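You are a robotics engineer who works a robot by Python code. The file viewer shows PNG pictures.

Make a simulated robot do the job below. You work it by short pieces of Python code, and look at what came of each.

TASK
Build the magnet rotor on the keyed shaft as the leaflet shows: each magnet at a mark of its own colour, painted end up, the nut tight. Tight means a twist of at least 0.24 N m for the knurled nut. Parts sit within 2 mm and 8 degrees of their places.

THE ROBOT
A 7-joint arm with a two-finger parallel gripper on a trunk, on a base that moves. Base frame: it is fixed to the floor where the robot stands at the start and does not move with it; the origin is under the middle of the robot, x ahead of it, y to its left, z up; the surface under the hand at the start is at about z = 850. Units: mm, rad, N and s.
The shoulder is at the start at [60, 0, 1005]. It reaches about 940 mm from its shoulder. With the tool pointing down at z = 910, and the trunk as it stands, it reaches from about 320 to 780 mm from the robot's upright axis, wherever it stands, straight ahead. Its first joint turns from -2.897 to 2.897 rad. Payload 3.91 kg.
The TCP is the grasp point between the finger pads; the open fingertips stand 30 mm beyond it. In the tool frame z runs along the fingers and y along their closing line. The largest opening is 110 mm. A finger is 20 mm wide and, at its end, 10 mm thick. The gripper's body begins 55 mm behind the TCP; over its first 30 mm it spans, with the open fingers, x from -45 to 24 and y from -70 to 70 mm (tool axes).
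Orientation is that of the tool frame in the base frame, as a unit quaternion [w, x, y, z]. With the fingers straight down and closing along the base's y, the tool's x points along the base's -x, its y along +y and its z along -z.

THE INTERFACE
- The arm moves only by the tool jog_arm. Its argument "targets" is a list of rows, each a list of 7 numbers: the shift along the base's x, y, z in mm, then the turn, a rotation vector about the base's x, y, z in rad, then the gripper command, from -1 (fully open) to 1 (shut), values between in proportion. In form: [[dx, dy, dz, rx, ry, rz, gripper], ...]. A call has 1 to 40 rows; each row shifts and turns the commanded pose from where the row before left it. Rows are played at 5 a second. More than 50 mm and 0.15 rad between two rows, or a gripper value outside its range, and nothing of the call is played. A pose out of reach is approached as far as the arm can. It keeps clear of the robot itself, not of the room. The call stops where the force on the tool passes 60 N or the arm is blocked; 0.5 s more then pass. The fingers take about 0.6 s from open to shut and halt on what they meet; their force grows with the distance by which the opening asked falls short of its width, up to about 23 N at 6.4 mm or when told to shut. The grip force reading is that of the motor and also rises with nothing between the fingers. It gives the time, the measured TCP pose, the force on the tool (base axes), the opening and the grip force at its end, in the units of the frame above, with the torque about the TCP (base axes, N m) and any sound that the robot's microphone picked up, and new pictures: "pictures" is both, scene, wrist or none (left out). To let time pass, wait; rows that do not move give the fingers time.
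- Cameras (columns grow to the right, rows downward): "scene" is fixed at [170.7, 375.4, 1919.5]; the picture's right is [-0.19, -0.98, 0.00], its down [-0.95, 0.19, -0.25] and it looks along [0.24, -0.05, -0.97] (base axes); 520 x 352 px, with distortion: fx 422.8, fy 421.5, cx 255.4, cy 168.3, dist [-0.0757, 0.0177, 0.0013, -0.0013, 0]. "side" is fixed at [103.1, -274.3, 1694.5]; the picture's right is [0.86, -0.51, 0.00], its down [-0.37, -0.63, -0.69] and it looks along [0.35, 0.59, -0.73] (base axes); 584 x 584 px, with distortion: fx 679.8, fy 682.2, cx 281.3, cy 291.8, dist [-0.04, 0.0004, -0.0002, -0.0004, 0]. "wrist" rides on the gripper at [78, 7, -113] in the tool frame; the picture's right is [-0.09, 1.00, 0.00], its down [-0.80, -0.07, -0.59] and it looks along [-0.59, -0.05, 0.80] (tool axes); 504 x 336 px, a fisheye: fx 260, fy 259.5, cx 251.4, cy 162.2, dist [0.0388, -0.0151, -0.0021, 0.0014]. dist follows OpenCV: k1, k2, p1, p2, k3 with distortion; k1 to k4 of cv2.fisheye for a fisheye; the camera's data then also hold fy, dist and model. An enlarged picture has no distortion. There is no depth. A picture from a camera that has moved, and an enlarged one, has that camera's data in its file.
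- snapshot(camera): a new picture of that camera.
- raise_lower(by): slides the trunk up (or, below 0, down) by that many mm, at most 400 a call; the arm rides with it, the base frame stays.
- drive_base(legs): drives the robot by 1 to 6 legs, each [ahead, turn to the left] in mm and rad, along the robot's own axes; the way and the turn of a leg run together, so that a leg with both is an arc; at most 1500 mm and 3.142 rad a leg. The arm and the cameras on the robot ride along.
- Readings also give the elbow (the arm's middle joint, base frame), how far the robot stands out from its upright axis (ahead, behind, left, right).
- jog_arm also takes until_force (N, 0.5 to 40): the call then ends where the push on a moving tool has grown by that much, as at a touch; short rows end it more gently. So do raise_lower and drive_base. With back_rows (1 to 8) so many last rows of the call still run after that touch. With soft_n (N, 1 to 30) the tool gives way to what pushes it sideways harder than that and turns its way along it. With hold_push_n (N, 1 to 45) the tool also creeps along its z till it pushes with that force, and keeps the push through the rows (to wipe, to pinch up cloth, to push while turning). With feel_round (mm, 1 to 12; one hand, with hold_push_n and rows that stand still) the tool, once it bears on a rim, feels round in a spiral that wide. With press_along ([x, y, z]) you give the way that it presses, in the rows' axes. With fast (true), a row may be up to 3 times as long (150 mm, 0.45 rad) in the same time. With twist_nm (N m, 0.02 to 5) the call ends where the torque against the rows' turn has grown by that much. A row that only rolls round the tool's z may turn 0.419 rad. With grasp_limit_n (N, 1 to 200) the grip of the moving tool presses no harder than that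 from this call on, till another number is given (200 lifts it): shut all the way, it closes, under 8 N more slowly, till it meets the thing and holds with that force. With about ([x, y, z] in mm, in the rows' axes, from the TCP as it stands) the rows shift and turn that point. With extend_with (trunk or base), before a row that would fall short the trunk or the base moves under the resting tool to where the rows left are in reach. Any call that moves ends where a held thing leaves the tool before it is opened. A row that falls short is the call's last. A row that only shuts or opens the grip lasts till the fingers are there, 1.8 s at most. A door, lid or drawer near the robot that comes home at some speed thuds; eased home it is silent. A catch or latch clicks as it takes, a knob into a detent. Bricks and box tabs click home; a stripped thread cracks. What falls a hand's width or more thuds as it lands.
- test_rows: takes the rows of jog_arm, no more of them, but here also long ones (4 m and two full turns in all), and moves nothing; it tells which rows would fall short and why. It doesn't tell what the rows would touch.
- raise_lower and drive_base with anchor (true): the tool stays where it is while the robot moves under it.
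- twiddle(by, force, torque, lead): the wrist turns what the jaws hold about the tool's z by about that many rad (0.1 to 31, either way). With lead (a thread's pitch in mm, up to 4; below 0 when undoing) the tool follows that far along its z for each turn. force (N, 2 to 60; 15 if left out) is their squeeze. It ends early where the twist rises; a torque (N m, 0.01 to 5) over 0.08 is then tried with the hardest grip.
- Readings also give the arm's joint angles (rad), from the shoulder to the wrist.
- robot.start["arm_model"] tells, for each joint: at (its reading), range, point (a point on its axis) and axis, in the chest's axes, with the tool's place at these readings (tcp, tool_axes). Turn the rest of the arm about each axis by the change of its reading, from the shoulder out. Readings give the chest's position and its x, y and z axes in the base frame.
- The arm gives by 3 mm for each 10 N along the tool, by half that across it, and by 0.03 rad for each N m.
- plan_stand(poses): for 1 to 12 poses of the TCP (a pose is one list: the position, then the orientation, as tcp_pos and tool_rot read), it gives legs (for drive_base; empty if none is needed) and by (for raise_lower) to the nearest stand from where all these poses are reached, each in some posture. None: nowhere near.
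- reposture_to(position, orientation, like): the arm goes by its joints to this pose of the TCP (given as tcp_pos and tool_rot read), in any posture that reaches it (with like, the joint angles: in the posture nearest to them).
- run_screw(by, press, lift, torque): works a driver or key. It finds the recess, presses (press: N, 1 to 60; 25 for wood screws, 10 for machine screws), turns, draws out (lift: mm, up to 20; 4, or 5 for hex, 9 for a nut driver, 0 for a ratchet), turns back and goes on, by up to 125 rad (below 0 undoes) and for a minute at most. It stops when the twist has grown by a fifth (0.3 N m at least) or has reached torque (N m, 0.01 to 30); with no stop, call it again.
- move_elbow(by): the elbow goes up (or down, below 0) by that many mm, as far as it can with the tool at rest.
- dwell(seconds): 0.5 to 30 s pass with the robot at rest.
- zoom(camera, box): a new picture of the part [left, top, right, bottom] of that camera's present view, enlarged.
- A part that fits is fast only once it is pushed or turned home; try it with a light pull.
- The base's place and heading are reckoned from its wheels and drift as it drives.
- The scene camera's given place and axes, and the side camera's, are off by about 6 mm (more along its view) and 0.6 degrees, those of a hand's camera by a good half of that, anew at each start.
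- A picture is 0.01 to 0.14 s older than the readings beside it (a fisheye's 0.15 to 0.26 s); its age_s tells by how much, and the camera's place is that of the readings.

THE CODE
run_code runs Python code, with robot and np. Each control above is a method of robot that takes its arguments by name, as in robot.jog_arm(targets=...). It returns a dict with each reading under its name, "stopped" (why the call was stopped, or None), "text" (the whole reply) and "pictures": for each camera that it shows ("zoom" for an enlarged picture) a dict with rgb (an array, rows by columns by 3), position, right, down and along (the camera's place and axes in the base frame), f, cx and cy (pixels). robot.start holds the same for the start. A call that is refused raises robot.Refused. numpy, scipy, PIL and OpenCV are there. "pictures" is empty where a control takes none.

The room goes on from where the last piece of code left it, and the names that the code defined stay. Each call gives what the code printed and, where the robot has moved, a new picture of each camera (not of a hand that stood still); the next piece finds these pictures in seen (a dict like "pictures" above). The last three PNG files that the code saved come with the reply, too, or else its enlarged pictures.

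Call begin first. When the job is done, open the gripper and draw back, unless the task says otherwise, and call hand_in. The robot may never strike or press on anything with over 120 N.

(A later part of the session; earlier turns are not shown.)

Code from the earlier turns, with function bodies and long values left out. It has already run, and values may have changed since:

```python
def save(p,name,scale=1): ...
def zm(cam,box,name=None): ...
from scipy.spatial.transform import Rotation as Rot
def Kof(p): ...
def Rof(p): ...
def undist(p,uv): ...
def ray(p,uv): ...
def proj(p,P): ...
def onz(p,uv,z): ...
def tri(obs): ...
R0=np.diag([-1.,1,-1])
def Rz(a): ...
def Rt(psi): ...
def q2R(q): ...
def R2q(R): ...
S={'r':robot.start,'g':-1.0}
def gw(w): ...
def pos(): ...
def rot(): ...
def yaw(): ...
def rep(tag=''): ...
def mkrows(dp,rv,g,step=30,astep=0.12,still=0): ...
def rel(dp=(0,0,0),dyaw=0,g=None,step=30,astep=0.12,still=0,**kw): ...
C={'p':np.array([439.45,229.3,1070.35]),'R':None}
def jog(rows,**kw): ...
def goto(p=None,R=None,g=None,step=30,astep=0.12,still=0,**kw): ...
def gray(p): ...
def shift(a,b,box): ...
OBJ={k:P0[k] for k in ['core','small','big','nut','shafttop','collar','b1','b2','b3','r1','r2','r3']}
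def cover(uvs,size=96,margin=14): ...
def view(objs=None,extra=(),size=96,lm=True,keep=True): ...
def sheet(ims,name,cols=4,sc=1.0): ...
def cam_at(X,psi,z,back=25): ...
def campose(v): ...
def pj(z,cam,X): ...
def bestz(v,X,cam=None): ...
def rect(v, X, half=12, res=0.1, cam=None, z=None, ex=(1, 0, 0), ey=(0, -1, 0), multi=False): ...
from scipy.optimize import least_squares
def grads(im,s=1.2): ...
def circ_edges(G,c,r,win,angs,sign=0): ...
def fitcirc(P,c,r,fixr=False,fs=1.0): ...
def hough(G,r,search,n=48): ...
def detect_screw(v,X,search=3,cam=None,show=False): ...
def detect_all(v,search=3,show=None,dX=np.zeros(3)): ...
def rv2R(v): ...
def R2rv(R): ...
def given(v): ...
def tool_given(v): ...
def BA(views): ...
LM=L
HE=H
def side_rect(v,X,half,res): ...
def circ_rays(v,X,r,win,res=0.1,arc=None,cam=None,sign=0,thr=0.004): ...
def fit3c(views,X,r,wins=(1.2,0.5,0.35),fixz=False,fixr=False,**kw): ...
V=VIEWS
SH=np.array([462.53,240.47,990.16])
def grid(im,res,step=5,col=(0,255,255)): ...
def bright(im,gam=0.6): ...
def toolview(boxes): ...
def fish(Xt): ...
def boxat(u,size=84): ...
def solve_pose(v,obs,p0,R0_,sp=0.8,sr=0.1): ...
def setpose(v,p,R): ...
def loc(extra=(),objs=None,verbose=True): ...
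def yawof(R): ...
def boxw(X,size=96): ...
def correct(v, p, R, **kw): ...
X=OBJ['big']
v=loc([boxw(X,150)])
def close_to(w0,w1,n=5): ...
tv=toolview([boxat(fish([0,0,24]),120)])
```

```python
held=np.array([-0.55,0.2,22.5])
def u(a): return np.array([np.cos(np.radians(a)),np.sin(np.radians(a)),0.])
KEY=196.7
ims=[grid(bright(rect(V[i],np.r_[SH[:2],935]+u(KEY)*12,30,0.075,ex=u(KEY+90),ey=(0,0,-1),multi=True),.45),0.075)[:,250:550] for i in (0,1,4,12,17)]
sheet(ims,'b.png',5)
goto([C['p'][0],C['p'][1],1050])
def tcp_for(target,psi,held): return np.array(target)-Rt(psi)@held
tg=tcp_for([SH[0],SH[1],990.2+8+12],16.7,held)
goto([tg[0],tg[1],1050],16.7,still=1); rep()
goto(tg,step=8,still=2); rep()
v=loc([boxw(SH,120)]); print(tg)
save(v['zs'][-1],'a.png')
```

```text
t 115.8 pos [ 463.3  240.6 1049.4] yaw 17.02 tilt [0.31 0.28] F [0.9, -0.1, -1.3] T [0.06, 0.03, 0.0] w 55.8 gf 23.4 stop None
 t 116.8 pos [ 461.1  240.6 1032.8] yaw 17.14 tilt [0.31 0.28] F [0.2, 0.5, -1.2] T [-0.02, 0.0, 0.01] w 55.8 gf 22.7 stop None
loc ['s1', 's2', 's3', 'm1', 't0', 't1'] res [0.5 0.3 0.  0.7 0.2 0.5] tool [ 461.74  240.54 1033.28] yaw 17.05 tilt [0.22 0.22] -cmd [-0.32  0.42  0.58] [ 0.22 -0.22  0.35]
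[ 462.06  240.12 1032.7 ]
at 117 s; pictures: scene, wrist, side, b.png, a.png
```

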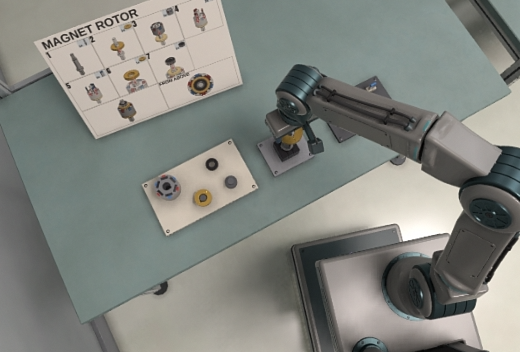

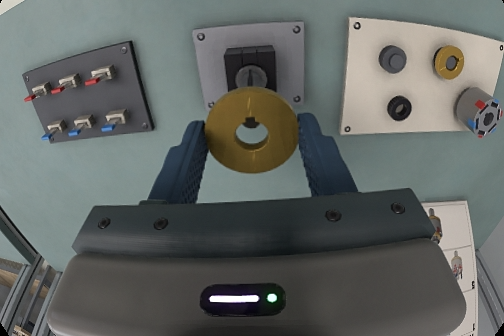

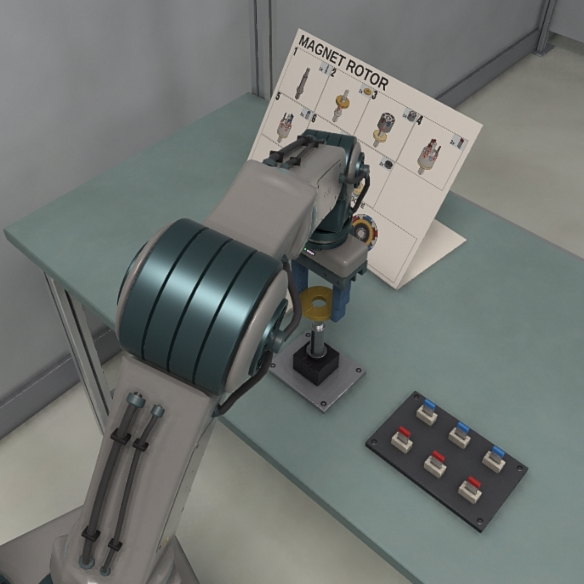

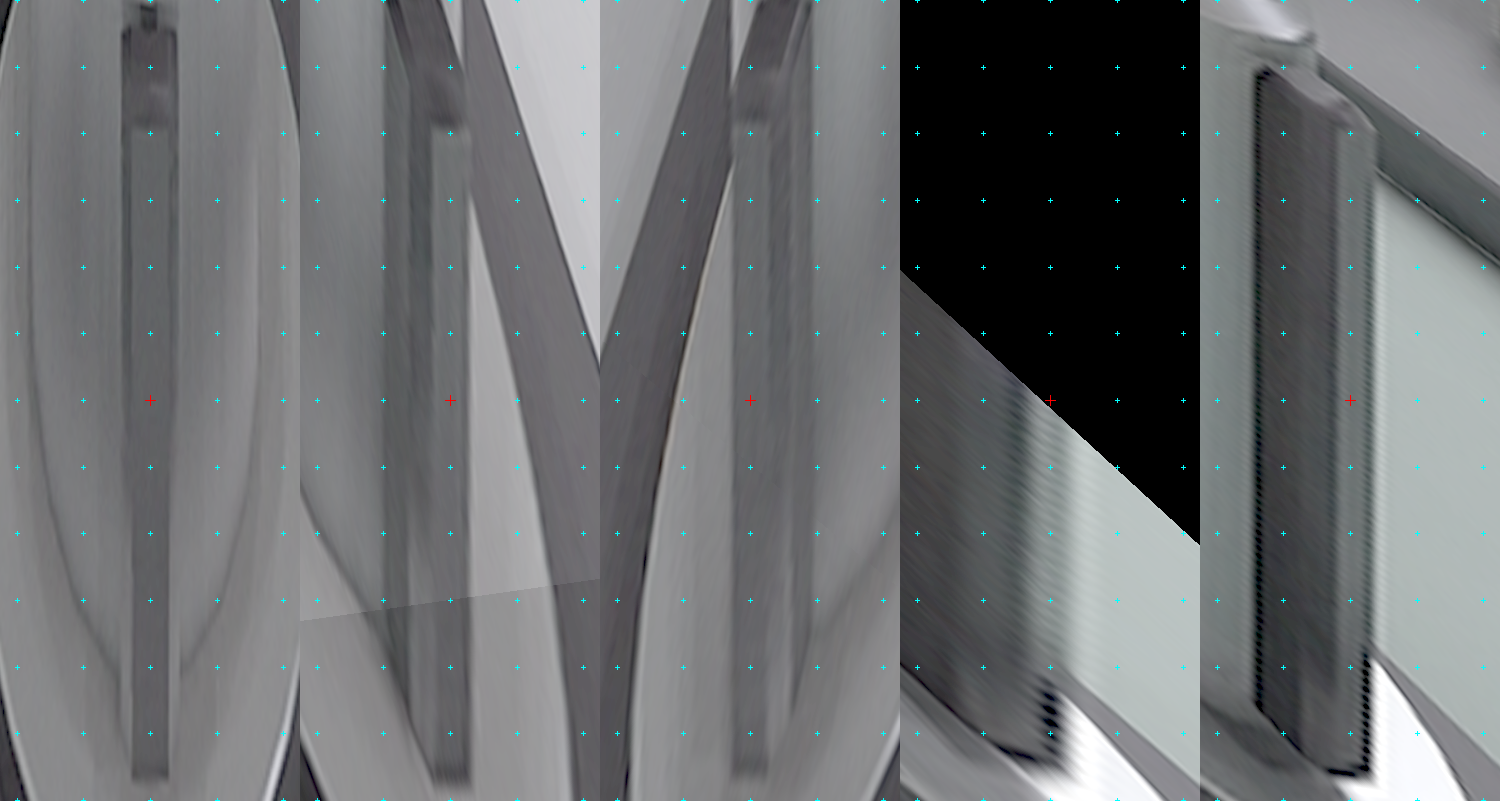

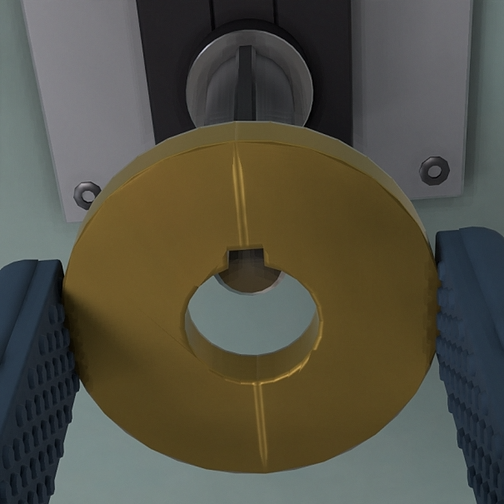

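```python
def heldw(v,h): return v['tool'][0]+v['tool'][1]@h
tg=tcp_for([SH[0],SH[1],963+8],16.7,held)
correct(v,tg+[0,0,25],16.7,step=8); 
r=rel([0,0,-25],step=4,until_force=4,still=2); rep()
v=loc([boxw(SH-[0,0,20],120)]); print('disc err',heldw(v,held)-SH)
save(v['zs'][-1],'a.png')
```

```text
t 120.1 pos [462.7 240.5 992.4] yaw 16.44 tilt [ 0.16 -0.32] F [-0.5, -0.9, -1.4] T [0.03, -0.04, 0.04] w 55.8 gf 22.9 stop None
loc ['s1', 's3', 't0', 't1'] res [0.3 0.3 0.1 0.1] tool [462.59 240.28 992.61] yaw 16.51 tilt [ 0.02 -0.33] -cmd [ 0.21  0.58 -0.31] [-0.11 -0.25  0.16]
disc err [  0.54   0.03 -20.05]
at 121 s; pictures: scene, wrist, side, a.png
```

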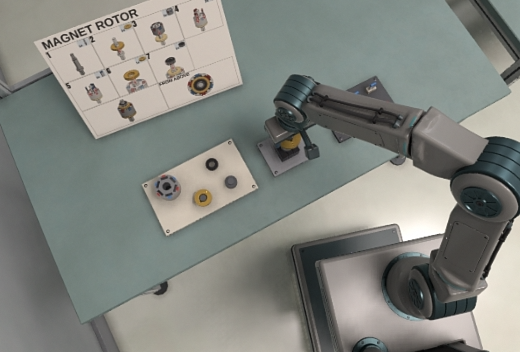

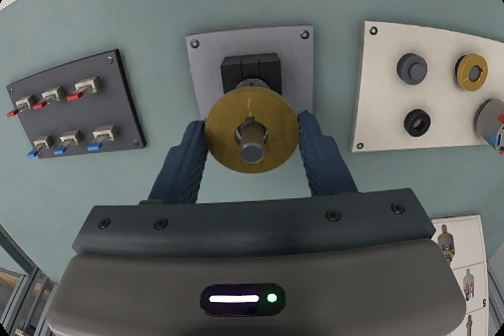

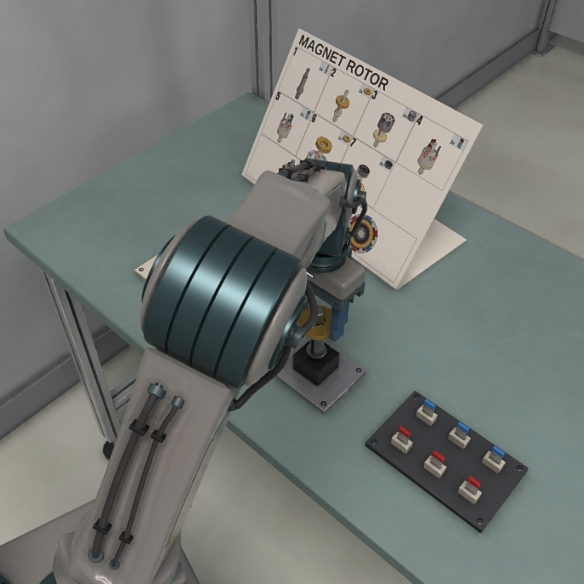

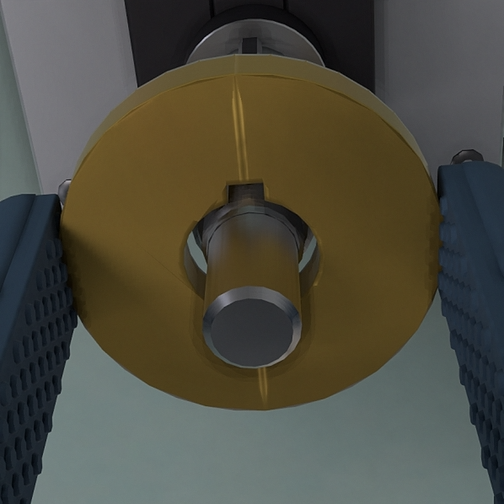

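```python
goto(C['p']+[-0.45,-0.1,0],16.6,still=1)
r=rel([0,0,-16],step=1.5,until_force=4,still=2); rep(); print(r['text'][:300])
v=loc([boxw(SH-[0,0,35],120)]); print('disc err',heldw(v,held)-SH)
save(v['zs'][-1],'a.png')
```

```text
t 123.9 pos [462.1 239.6 976.3] yaw 16.55 tilt [0.08 0.24] F [0.2, 0.8, -0.7] T [0.03, 0.04, 0.01] w 55.8 gf 23.2 stop None
time: 123.9
tcp_pos: [462.1, 239.6, 976.3]
tool_rot: [0.001, -0.144, 0.99, 0.002]
force: [0.2, 0.8, -0.7]
mean force: [0.11, -0.14, -1.27]
wrist_torque: [0.03, 0.04, 0.01]
gripper_width: 55.8
grip_force: 23.2
joint angles: [0.026, 0.408, 0.707, 1.852, -0.314, 0.991, 0.525]
elbow: [238.3, 17.9, 1343.
loc ['s1', 's3', 't0', 't1'] res [0.1 0.6 0.1 0.6] tool [462.5  240.19 976.52] yaw 16.52 tilt [0.1  0.11] -cmd [ 0.57  0.59 -0.4 ] [ 0.11 -0.09 -0.08]
disc err [  0.48   0.12 -36.14]
at 124 s; pictures: scene, wrist, side, a.png
```

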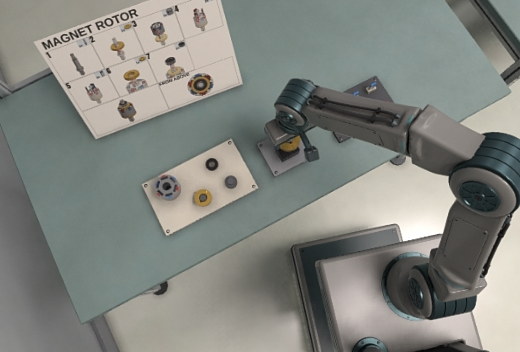

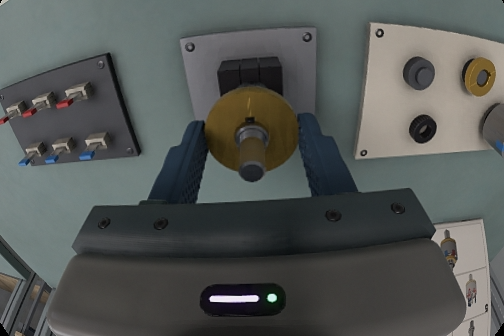

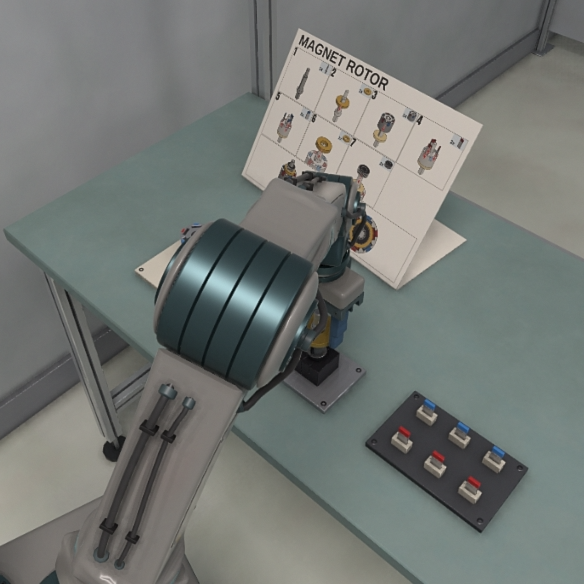

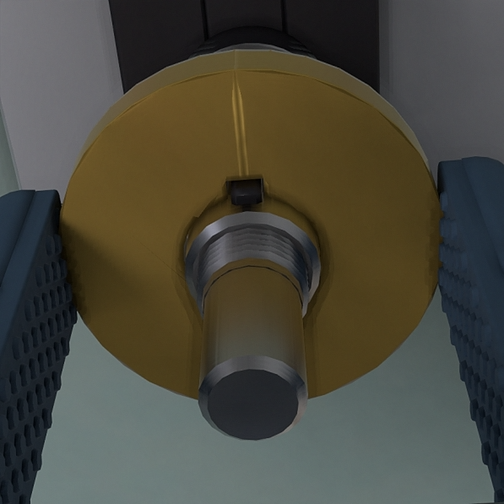

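```python
r=rel([-0.2,0,-30],step=3,until_force=5,still=2); rep()
if not r['stopped']:
    r=rel([0,0,-9.5],step=1,until_force=4,still=2); rep()
v=loc([boxw(SH-[0,0,70],130)]); print('disc err',heldw(v,held)-SH, 'bottom',heldw(v,held)[2]-8)
save(v['zs'][-1],'a.png')
```

```text
t 127.2 pos [462.2 240.3 945.6] yaw 16.55 tilt [0.08 0.24] F [-0.1, 0.1, -1.8] T [0.01, 0.01, 0.01] w 55.8 gf 22.5 stop None
 t 129.8 pos [462.7 239.3 937. ] yaw 16.55 tilt [0.08 0.24] F [-0.3, -0.9, -1.5] T [-0.04, -0.02, 0.0] w 55.8 gf 23.0 stop None
loc ['s1', 's3', 'm0', 'm3', 't0', 't1'] res [0.6 0.4 0.5 1.5 0.5 0.7] tool [461.93 239.69 937.25] yaw 16.51 tilt [0.09 0.14] -cmd [ 0.2   0.09 -0.17] [ 0.14 -0.09 -0.09]
disc err [ -0.09  -0.38 -75.41] bottom 906.7508075388436
at 130 s; pictures: scene, wrist, side, a.png
```

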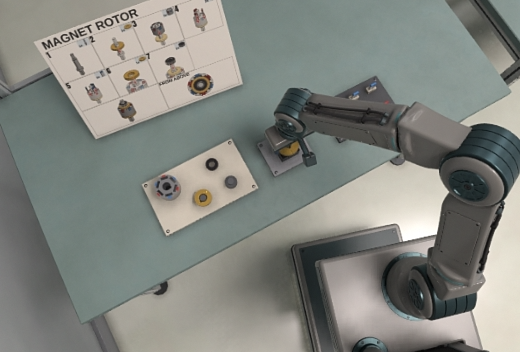

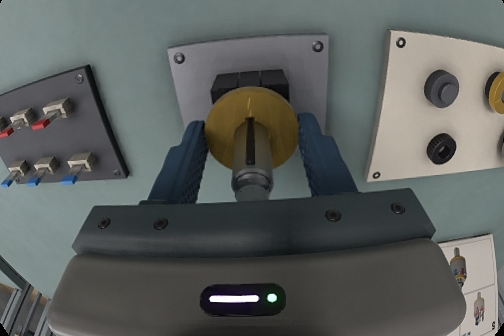

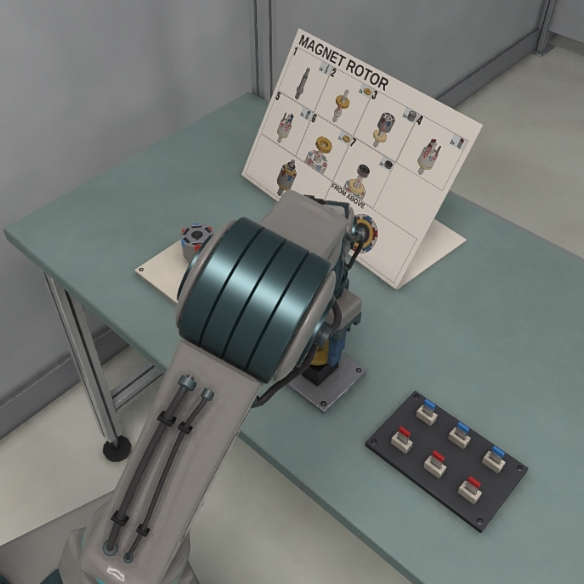

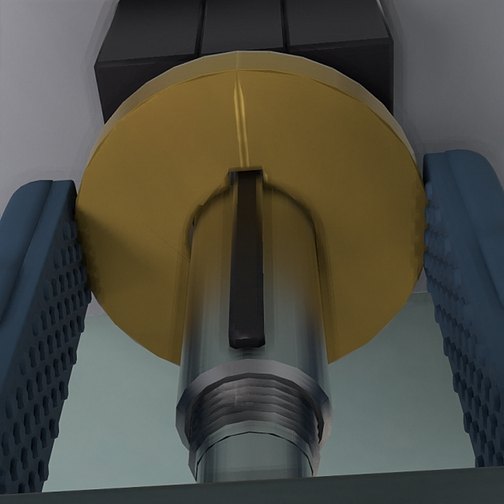

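```python
r=rel([0,0,-1.6],step=0.4,until_force=3,still=2); rep()
jog([[0]*6+[gw(57)],[0]*6+[gw(62)],[0]*6+[gw(72)]]); rep()
rel([0,0,25],step=8,still=1)
v1=loc([boxw(SH-[0,0,78],120)])
print(fit3c([v1],[SH[0],SH[1],912.6],29,(1.5,0.8,0.4),arc=(-1,0.2),fixr=True))
save(v1['zs'][-1],'a.png')
goto([SH[0],SH[1],1060],step=20); rep()
z=zm('side',[275,300,365,390],'b.png')
```

```text
t 131.7 pos [462.7 240.6 936.2] yaw 16.55 tilt [0.08 0.24] F [-0.6, -0.6, -1.4] T [0.02, -0.01, 0.0] w 55.8 gf 22.4 stop None
 t 132.9 pos [462.  239.7 935.9] yaw 16.55 tilt [0.08 0.24] F [-1.1, -0.1, 0.4] T [0.0, -0.01, 0.01] w 72.2 gf 0.0 stop None
loc ['s0', 's1', 's3', 't0', 't1'] res [1.1 1.2 0.3 0.2 1.1] tool [461.5  239.99 960.66] yaw 16.52 tilt [0.13 0.1 ] -cmd [-0.22  0.39 -0.16] [ 0.1  -0.13 -0.08]
(array([462.62, 240.37, 912.91]), 29.0, 0.81, 53)
 t 136.0 pos [ 461.5  239.3 1060.4] yaw 16.55 tilt [0.08 0.24] F [1.5, 0.5, -0.4] T [0.04, 0.0, 0.0] w 72.2 gf 0.1 stop None
at 136 s; pictures: scene, wrist, side, a.png, b.png
```

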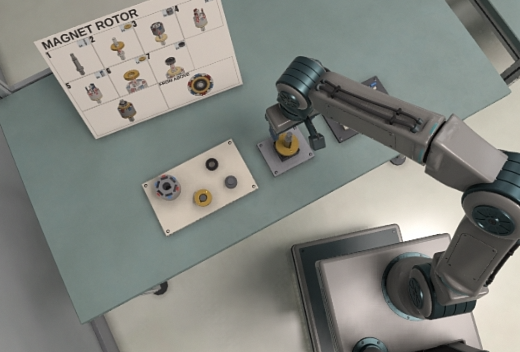

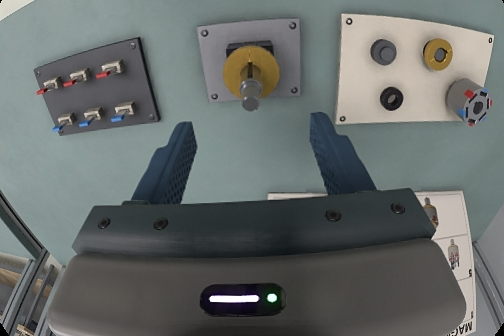

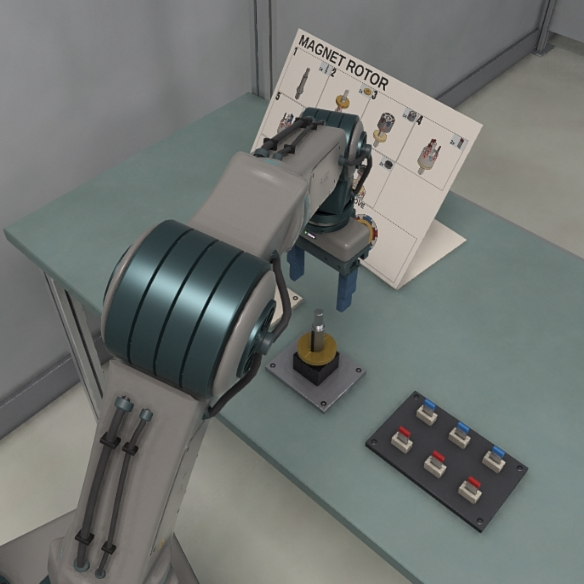

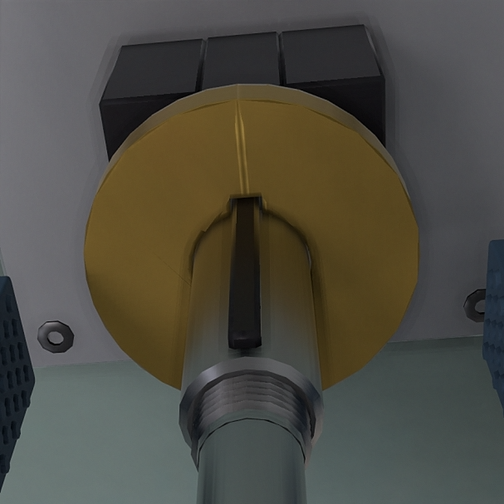

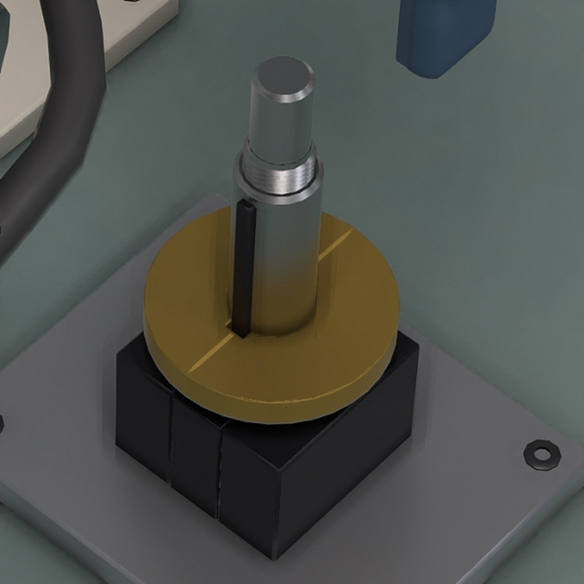

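```python
X=OBJ['core']
goto([X[0],X[1],1060],66.7,g=gw(76)); goto([X[0],X[1],965],step=20,still=2); rep()
v=loc([boxw(X,130)])
print(fit3c([v],X,10.23,(1,0.5,0.35),fixz=True))
correct(v,[X[0],X[1],950],66.7,step=15,still=1)
r=rel([0,0,913.5-950],step=4,until_force=5,still=2); rep()
v=loc([boxw(X,150)])
print(fit3c([v],X,10.23,(1,0.5,0.35),fixz=True))
save(grid(bright(rect(v,X,31.25,0.125,ex=u(66.7+90),ey=u(66.7),multi=True),.8),0.125),'a.png')
```

```text
t 140.1 pos [416.1 550.8 965.2] yaw 66.33 tilt [ 0.13 -0.19] F [-0.3, -0.1, 0.8] T [0.0, -0.01, -0.01] w 75.9 gf 0.2 stop None
loc ['t2', 't3'] res [0.2 0.2] tool [416.53 551.24 964.8 ] yaw 66.40 tilt [ 0.03 -0.1 ] -cmd [-0.17  0.74 -0.2 ] [-0.1  -0.03 -0.3 ]
(array([416.62, 550.29, 911.87]), 10.24, 0.97, 107)
 t 143.8 pos [416.4 549.9 913.2] yaw 66.90 tilt [0.16 0.38] F [-0.8, -1.3, -0.4] T [0.03, 0.02, 0.04] w 75.9 gf 0.2 stop None
loc ['t3'] res [0.1] tool [416.94 550.15 914.01] yaw 66.92 tilt [0.08 0.3 ] -cmd [0.07 0.4  0.31] [ 0.21 -0.11 -0.07]
(array([416.81, 550.4 , 911.87]), 10.25, 0.97, 116)
at 144 s; pictures: scene, wrist, side, a.png
```

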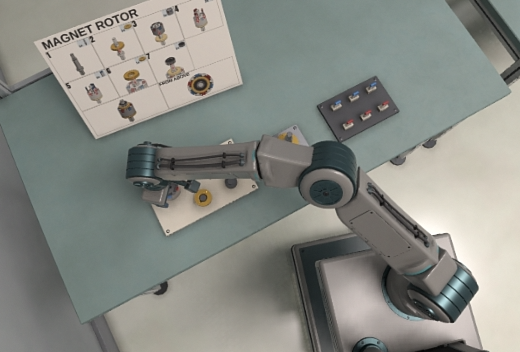

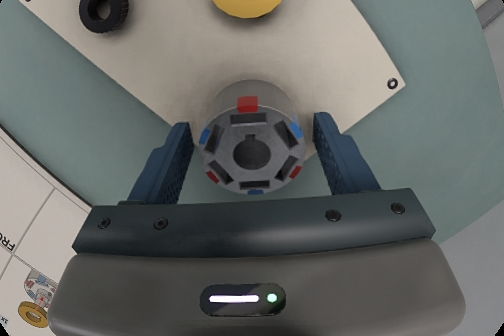

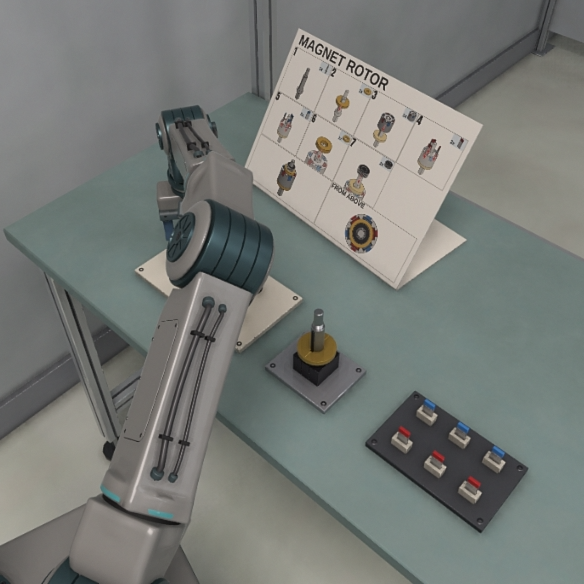

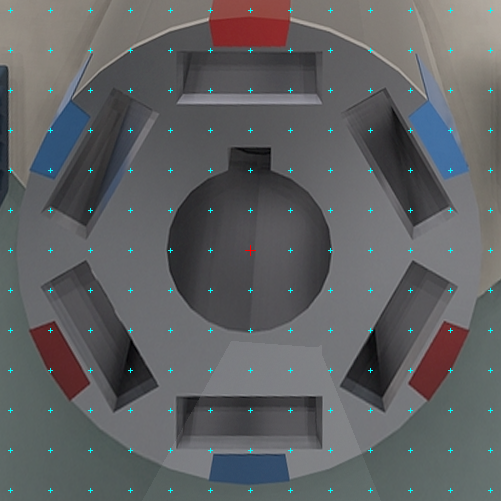

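```python
print('expected',v['tool'][1].T@(np.array([416.81,550.4,911.87])-v['tool'][0]))
jog([[0]*6+[gw(62)]]); jog([[0]*6+[gw(57)]]); jog([[0]*6+[1]]*3); rep()
rel([0,0,12],step=2); rep()
rel([0,0,30],step=8,still=3); rep(); print(robot.dwell(seconds=1)['mean force'])
tv=toolview([boxat(fish([0,0,2]),130)])
print(fit3c([tv],[0,0,2.1],29,(1.0,0.5,0.4),arc=(-1,0.2),fixr=True)); print(fit3c([tv],[0,0,2.1],10.24,(1.0,0.5,0.4),fixz=True))
save(grid(bright(rect(tv,[0,0,2.1],31.25,0.125,ex=(0,1,0),ey=(-1,0,0),multi=True),.8),0.125),'b.png')
```

```text
expected [-0.16  0.22  2.14]
 t 146.9 pos [417.2 550.8 913.6] yaw 66.84 tilt [0.07 0.32] F [0.1, -1.7, -0.2] T [0.05, 0.01, -0.02] w 57.7 gf 22.2 stop None
 t 148.6 pos [417.4 550.  926.4] yaw 66.84 tilt [0.07 0.32] F [-0.1, -0.6, -6.2] T [-0.01, -0.02, -0.04] w 57.7 gf 22.8 stop None
 t 150.1 pos [416.  550.4 957. ] yaw 67.00 tilt [0.06 0.32] F [0.2, 0.5, -6.5] T [0.01, 0.03, -0.02] w 57.7 gf 22.5 stop None
[0.02, -0.04, -5.54]
(array([0.66, 0.13, 0.89]), 29.0, 0.96, 48)
(array([0.16, 0.09, 2.1 ]), 10.26, 0.97, 113)
at 151 s; pictures: scene, wrist, side, b.png
```

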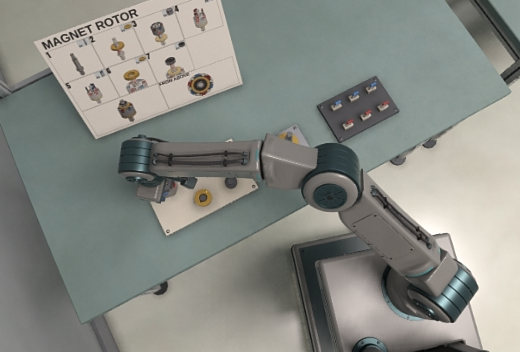

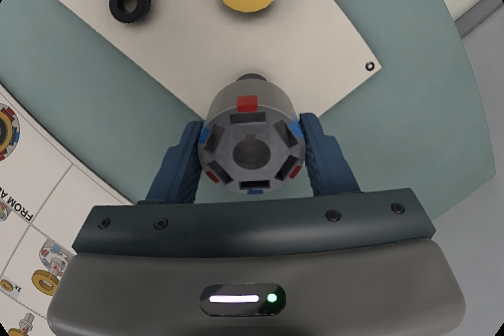

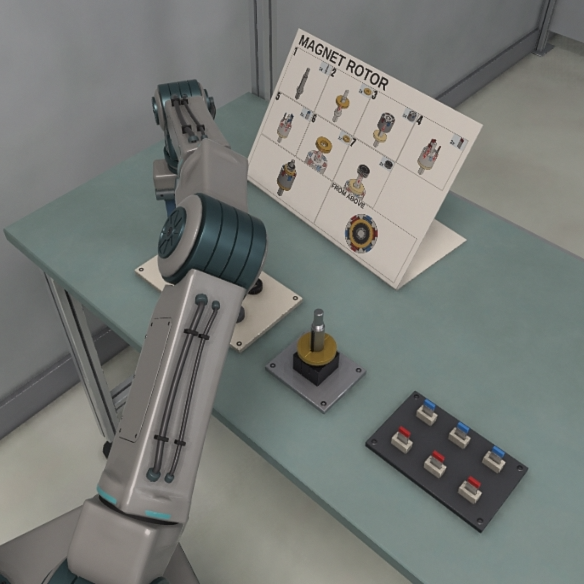

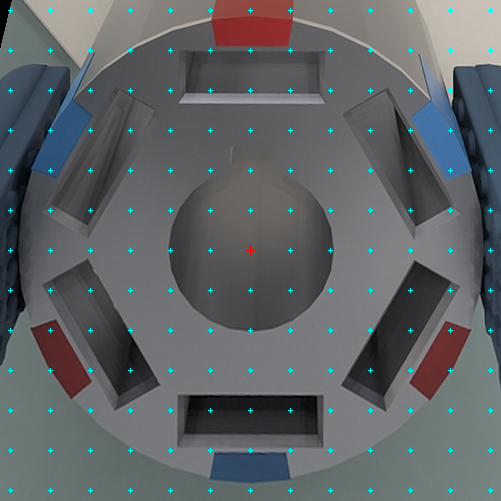

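```python
held=np.array([0.0,0.1,2.1]); heldb=held+[0,0,40]
goto([C['p'][0],C['p'][1],1065],66.7,step=20)
goto([SH[0]-0.3,SH[1]-0.5,1065],16.7,step=20,still=1); rep()
goto([SH[0]-0.3,SH[1]-0.5,1040],step=8,still=2); rep()
v=loc([boxw(C['p'],130)]); print('top err',heldw(v,held)-SH,'bottom err',heldw(v,heldb)-SH)
tv={'zs':v['zs'][-1:],'cam':HE}; print(fit3c([tv],[0,0,2.1],10.24,(1.0,0.5,0.4),fixz=True))
```

```text
t 157.4 pos [ 462.4  238.8 1067. ] yaw 16.80 tilt [-0.11 -0.02] F [0.2, -1.0, -6.1] T [0.04, 0.03, -0.03] w 57.7 gf 22.4 stop None
 t 159.0 pos [ 462.4  239.7 1041.4] yaw 16.80 tilt [0. 0.] F [0.2, 0.0, -5.3] T [-0.01, -0.04, 0.01] w 57.7 gf 22.4 stop None
loc ['s1', 's2', 's3', 'm1', 't0', 't1'] res [0.9 0.4 0.1 1.1 0.4 0.9] tool [ 461.99  239.01 1040.81] yaw 16.83 tilt [-0.09  0.04] -cmd [-0.24 -0.96  0.81] [0.04 0.09 0.13]
top err [-0.57 -1.37 48.55] bottom err [-0.63 -1.34  8.55]
(array([0.07, 0.12, 2.1 ]), 10.28, 0.96, 116)
at 159 s; pictures: scene, wrist, side, 400_zoom.png, 401_zoom.png, 402_zoom.png
```

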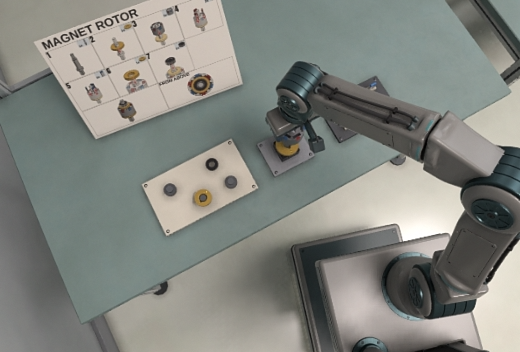

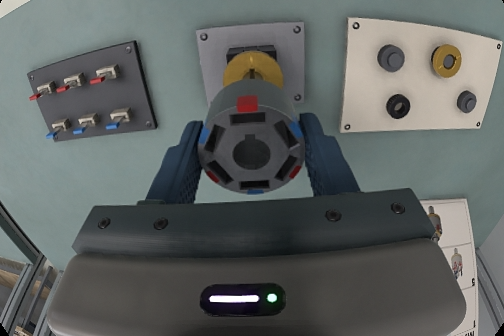

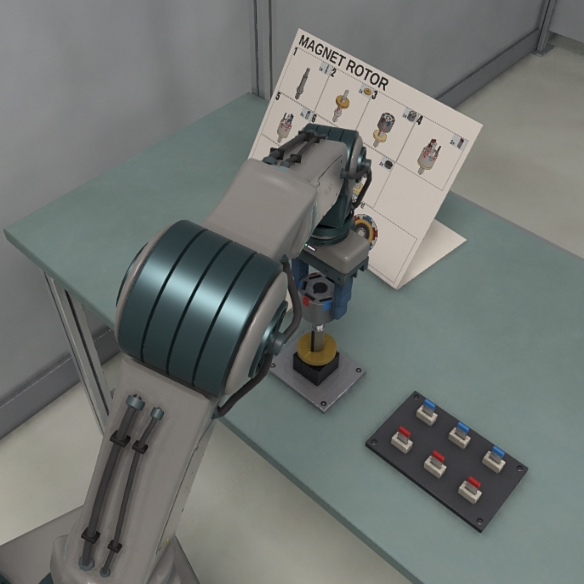

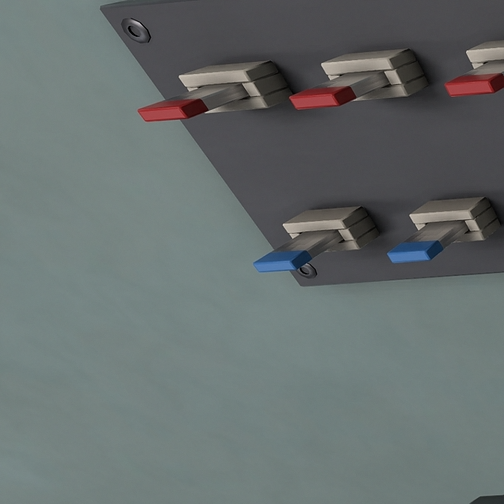

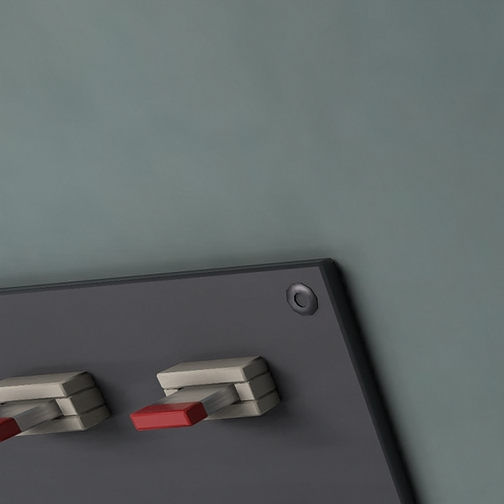

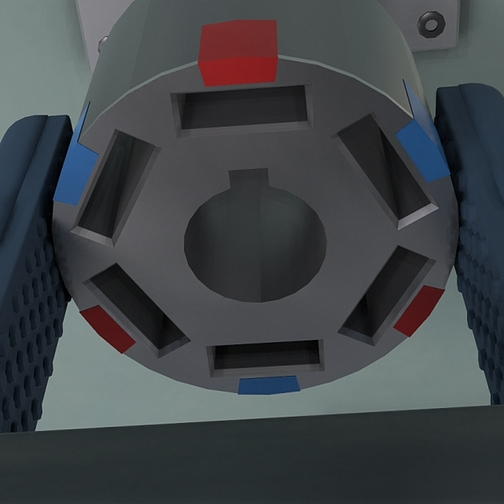

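```python
rel([0.4,1.0,-4],still=1)
r=rel([0,0,-31.5],step=3,until_force=4,still=2); rep()
v=loc([boxw(C['p'],130)]); print('top err',heldw(v,held)-SH,'bottom err',heldw(v,heldb)-SH,heldw(v,heldb)[2])
save(v['zs'][-1],'a.png')
```

```text
t 162.7 pos [ 463.   241.3 1004.6] yaw 16.80 tilt [-0.11 -0.02] F [0.3, -1.4, -5.3] T [-0.01, 0.02, 0.01] w 57.7 gf 23.1 stop None
loc ['s1', 's2', 's3', 'm1', 't0', 't1'] res [0.2 0.1 1.2 0.5 0.4 0.4] tool [ 462.06  240.61 1004.4 ] yaw 16.85 tilt [-0.04  0.05] -cmd [-0.57 -0.36 -0.1 ] [0.05 0.04 0.15]
top err [-0.5   0.24 12.14] bottom err [ -0.53   0.27 -27.86] 962.2962024899349
at 163 s; pictures: scene, wrist, side, a.png
```

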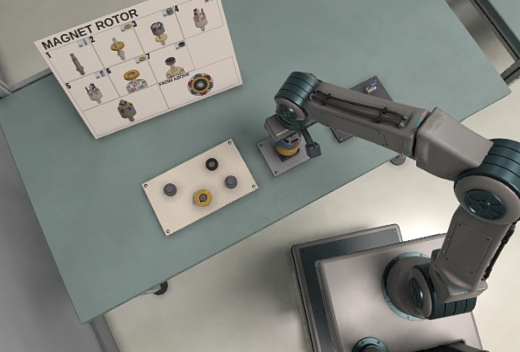

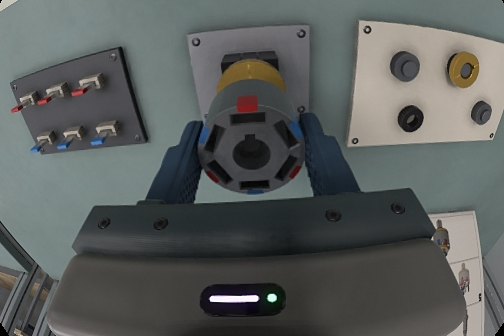

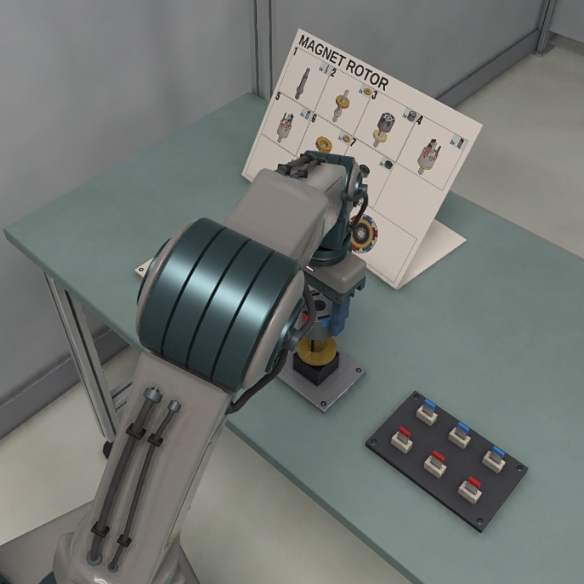

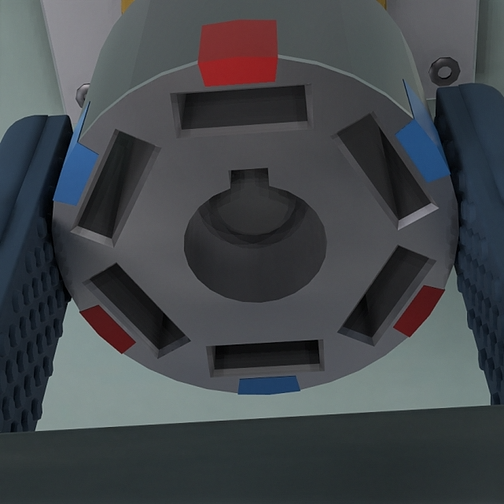

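```python
rel([0.3,-0.2,0],still=1)
r=rel([0,0,-15],step=1.5,until_force=5,still=2); rep()
if not r['stopped']:
    r=rel([0,0,-30],step=2,until_force=6,still=2); rep()
if not r['stopped']:
    r=rel([0,0,-7],step=0.6,until_force=5,still=2); rep()
v=loc([boxw(C['p'],130)]); print('top err',heldw(v,held)-SH,'bottom err',heldw(v,heldb)-SH,heldw(v,heldb)[2])
save(v['zs'][-1],'a.png')
```

```text
t 166.3 pos [463.8 240.8 989.8] yaw 16.80 tilt [-0.11 -0.02] F [0.9, -0.2, -5.6] T [0.02, -0.01, 0.03] w 57.7 gf 22.9 stop None
 t 169.9 pos [463.2 239.9 959.7] yaw 16.80 tilt [-0.02  0.11] F [1.2, 1.0, -5.5] T [0.02, -0.05, 0.02] w 57.7 gf 23.2 stop None
STOP stopped in row 13: the force on the tool changed by as much as was asked; the commanded pose now lies on the row's line, as far along as the tool got
 t 173.0 pos [462.4 240.5 955.1] yaw 16.80 tilt [-0.11 -0.02] F [-0.3, 0.9, -5.2] T [-0.01, 0.01, 0.04] w 57.7 gf 22.9 stop stopped in row 13: the force on the tool changed by as much as was asked; the commanded pose now lies on the row's line, as far along as the tool got
loc ['s1', 's3', 't0', 't1'] res [0.3 0.1 0.6 0.7] tool [462.82 240.57 954.58] yaw 16.82 tilt [-0.03  0.04] -cmd [ 0.42  0.07 -0.52] [ 0.05 -0.08  0.02]
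top err [  0.26   0.2  -37.68] bottom err [  0.24   0.22 -77.68] 912.4842470761959
at 174 s; pictures: scene, wrist, side, a.png
```

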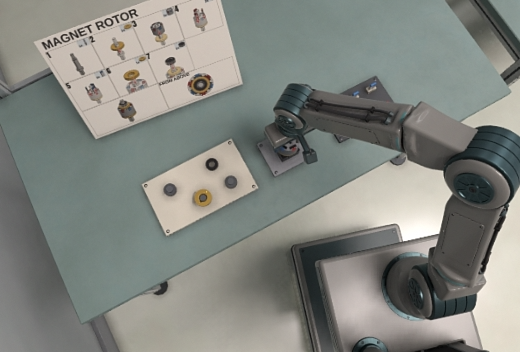

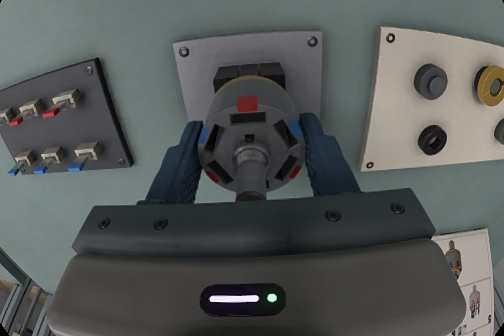

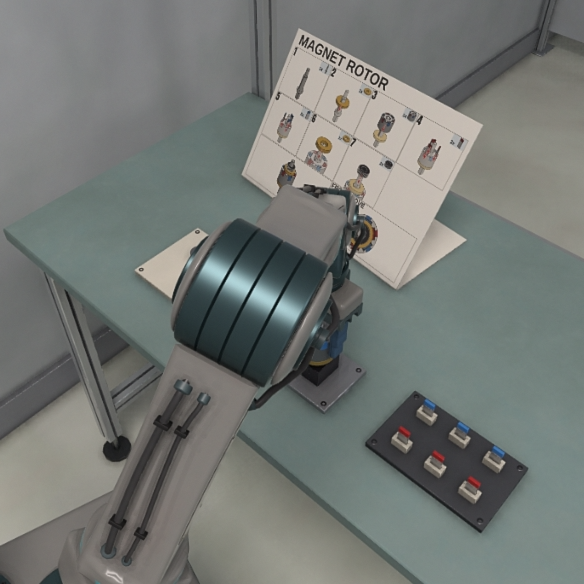

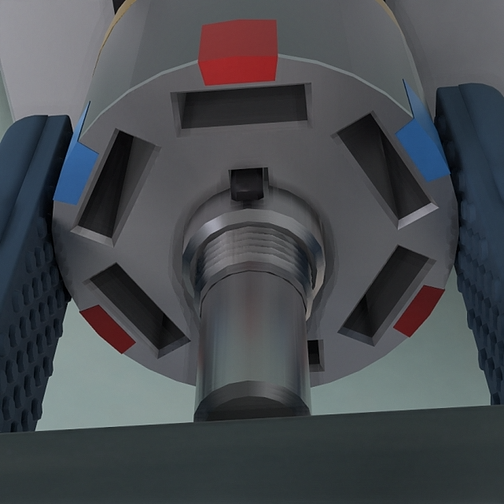

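```python
jog([[0]*6+[gw(57)],[0]*6+[gw(62)],[0]*6+[gw(76)]]); rep()
rel([0,0,45],step=10,still=1)
CT=np.array([SH[0],SH[1],952.6])
v1=loc([boxw(CT,110)])
print(fit3c([v1],CT,29,(1.0,0.5,0.4),arc=(-1,0.0),fixz=True))
save(grid(bright(rect(v1,CT,31.25,0.0625,ex=u(16.7+90),ey=u(16.7),multi=True),.6),0.0625),'a.png')
goto([SH[0],SH[1],1050],step=20); rep()
for k in ['b1','b2','b3','r1','r2','r3']: print(k,OBJ[k])
ims=[]
for i in (8,10,11):
    for k in ['r1','r2','r3','b1','b2','b3']:
        ims.append(grid(rect(V[i],[OBJ[k][0],OBJ[k][1],899.2],12.5,0.1,ex=u(106.7),ey=u(16.7),multi=True),0.1))
sheet(ims,'b.png',6)
```

```text
t 174.7 pos [462.7 239.6 953. ] yaw 16.80 tilt [0. 0.] F [0.2, 0.8, 0.0] T [0.02, -0.01, -0.02] w 76.0 gf 0.1 stop None
loc ['s1', 's2', 's3', 'm3', 't1'] res [1.1 0.7 0.9 0.9 0.1] tool [462.14 240.52 999.82] yaw 16.81 tilt [-0.03 -0.1 ] -cmd [-0.26  0.02 -0.28] [-0.08 -0.08  0.01]
(array([462.19, 240.75, 952.6 ]), 28.94, 0.79, 57)
 t 178.3 pos [ 463.5  240.1 1048.9] yaw 16.80 tilt [-0.11 -0.02] F [-0.3, -0.2, -0.5] T [-0.01, -0.01, 0.02] w 76.0 gf 0.1 stop None
b1 [551.38  84.86 898.46]
b2 [567.36  32.37 899.16]
b3 [583.08 -20.14 899.32]
r1 [493.5   67.46 899.59]
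r2 [509.38  15.23 899.49]
r3 [525.84 -37.28 898.97]
at 178 s; pictures: scene, wrist, side, a.png, b.png
```

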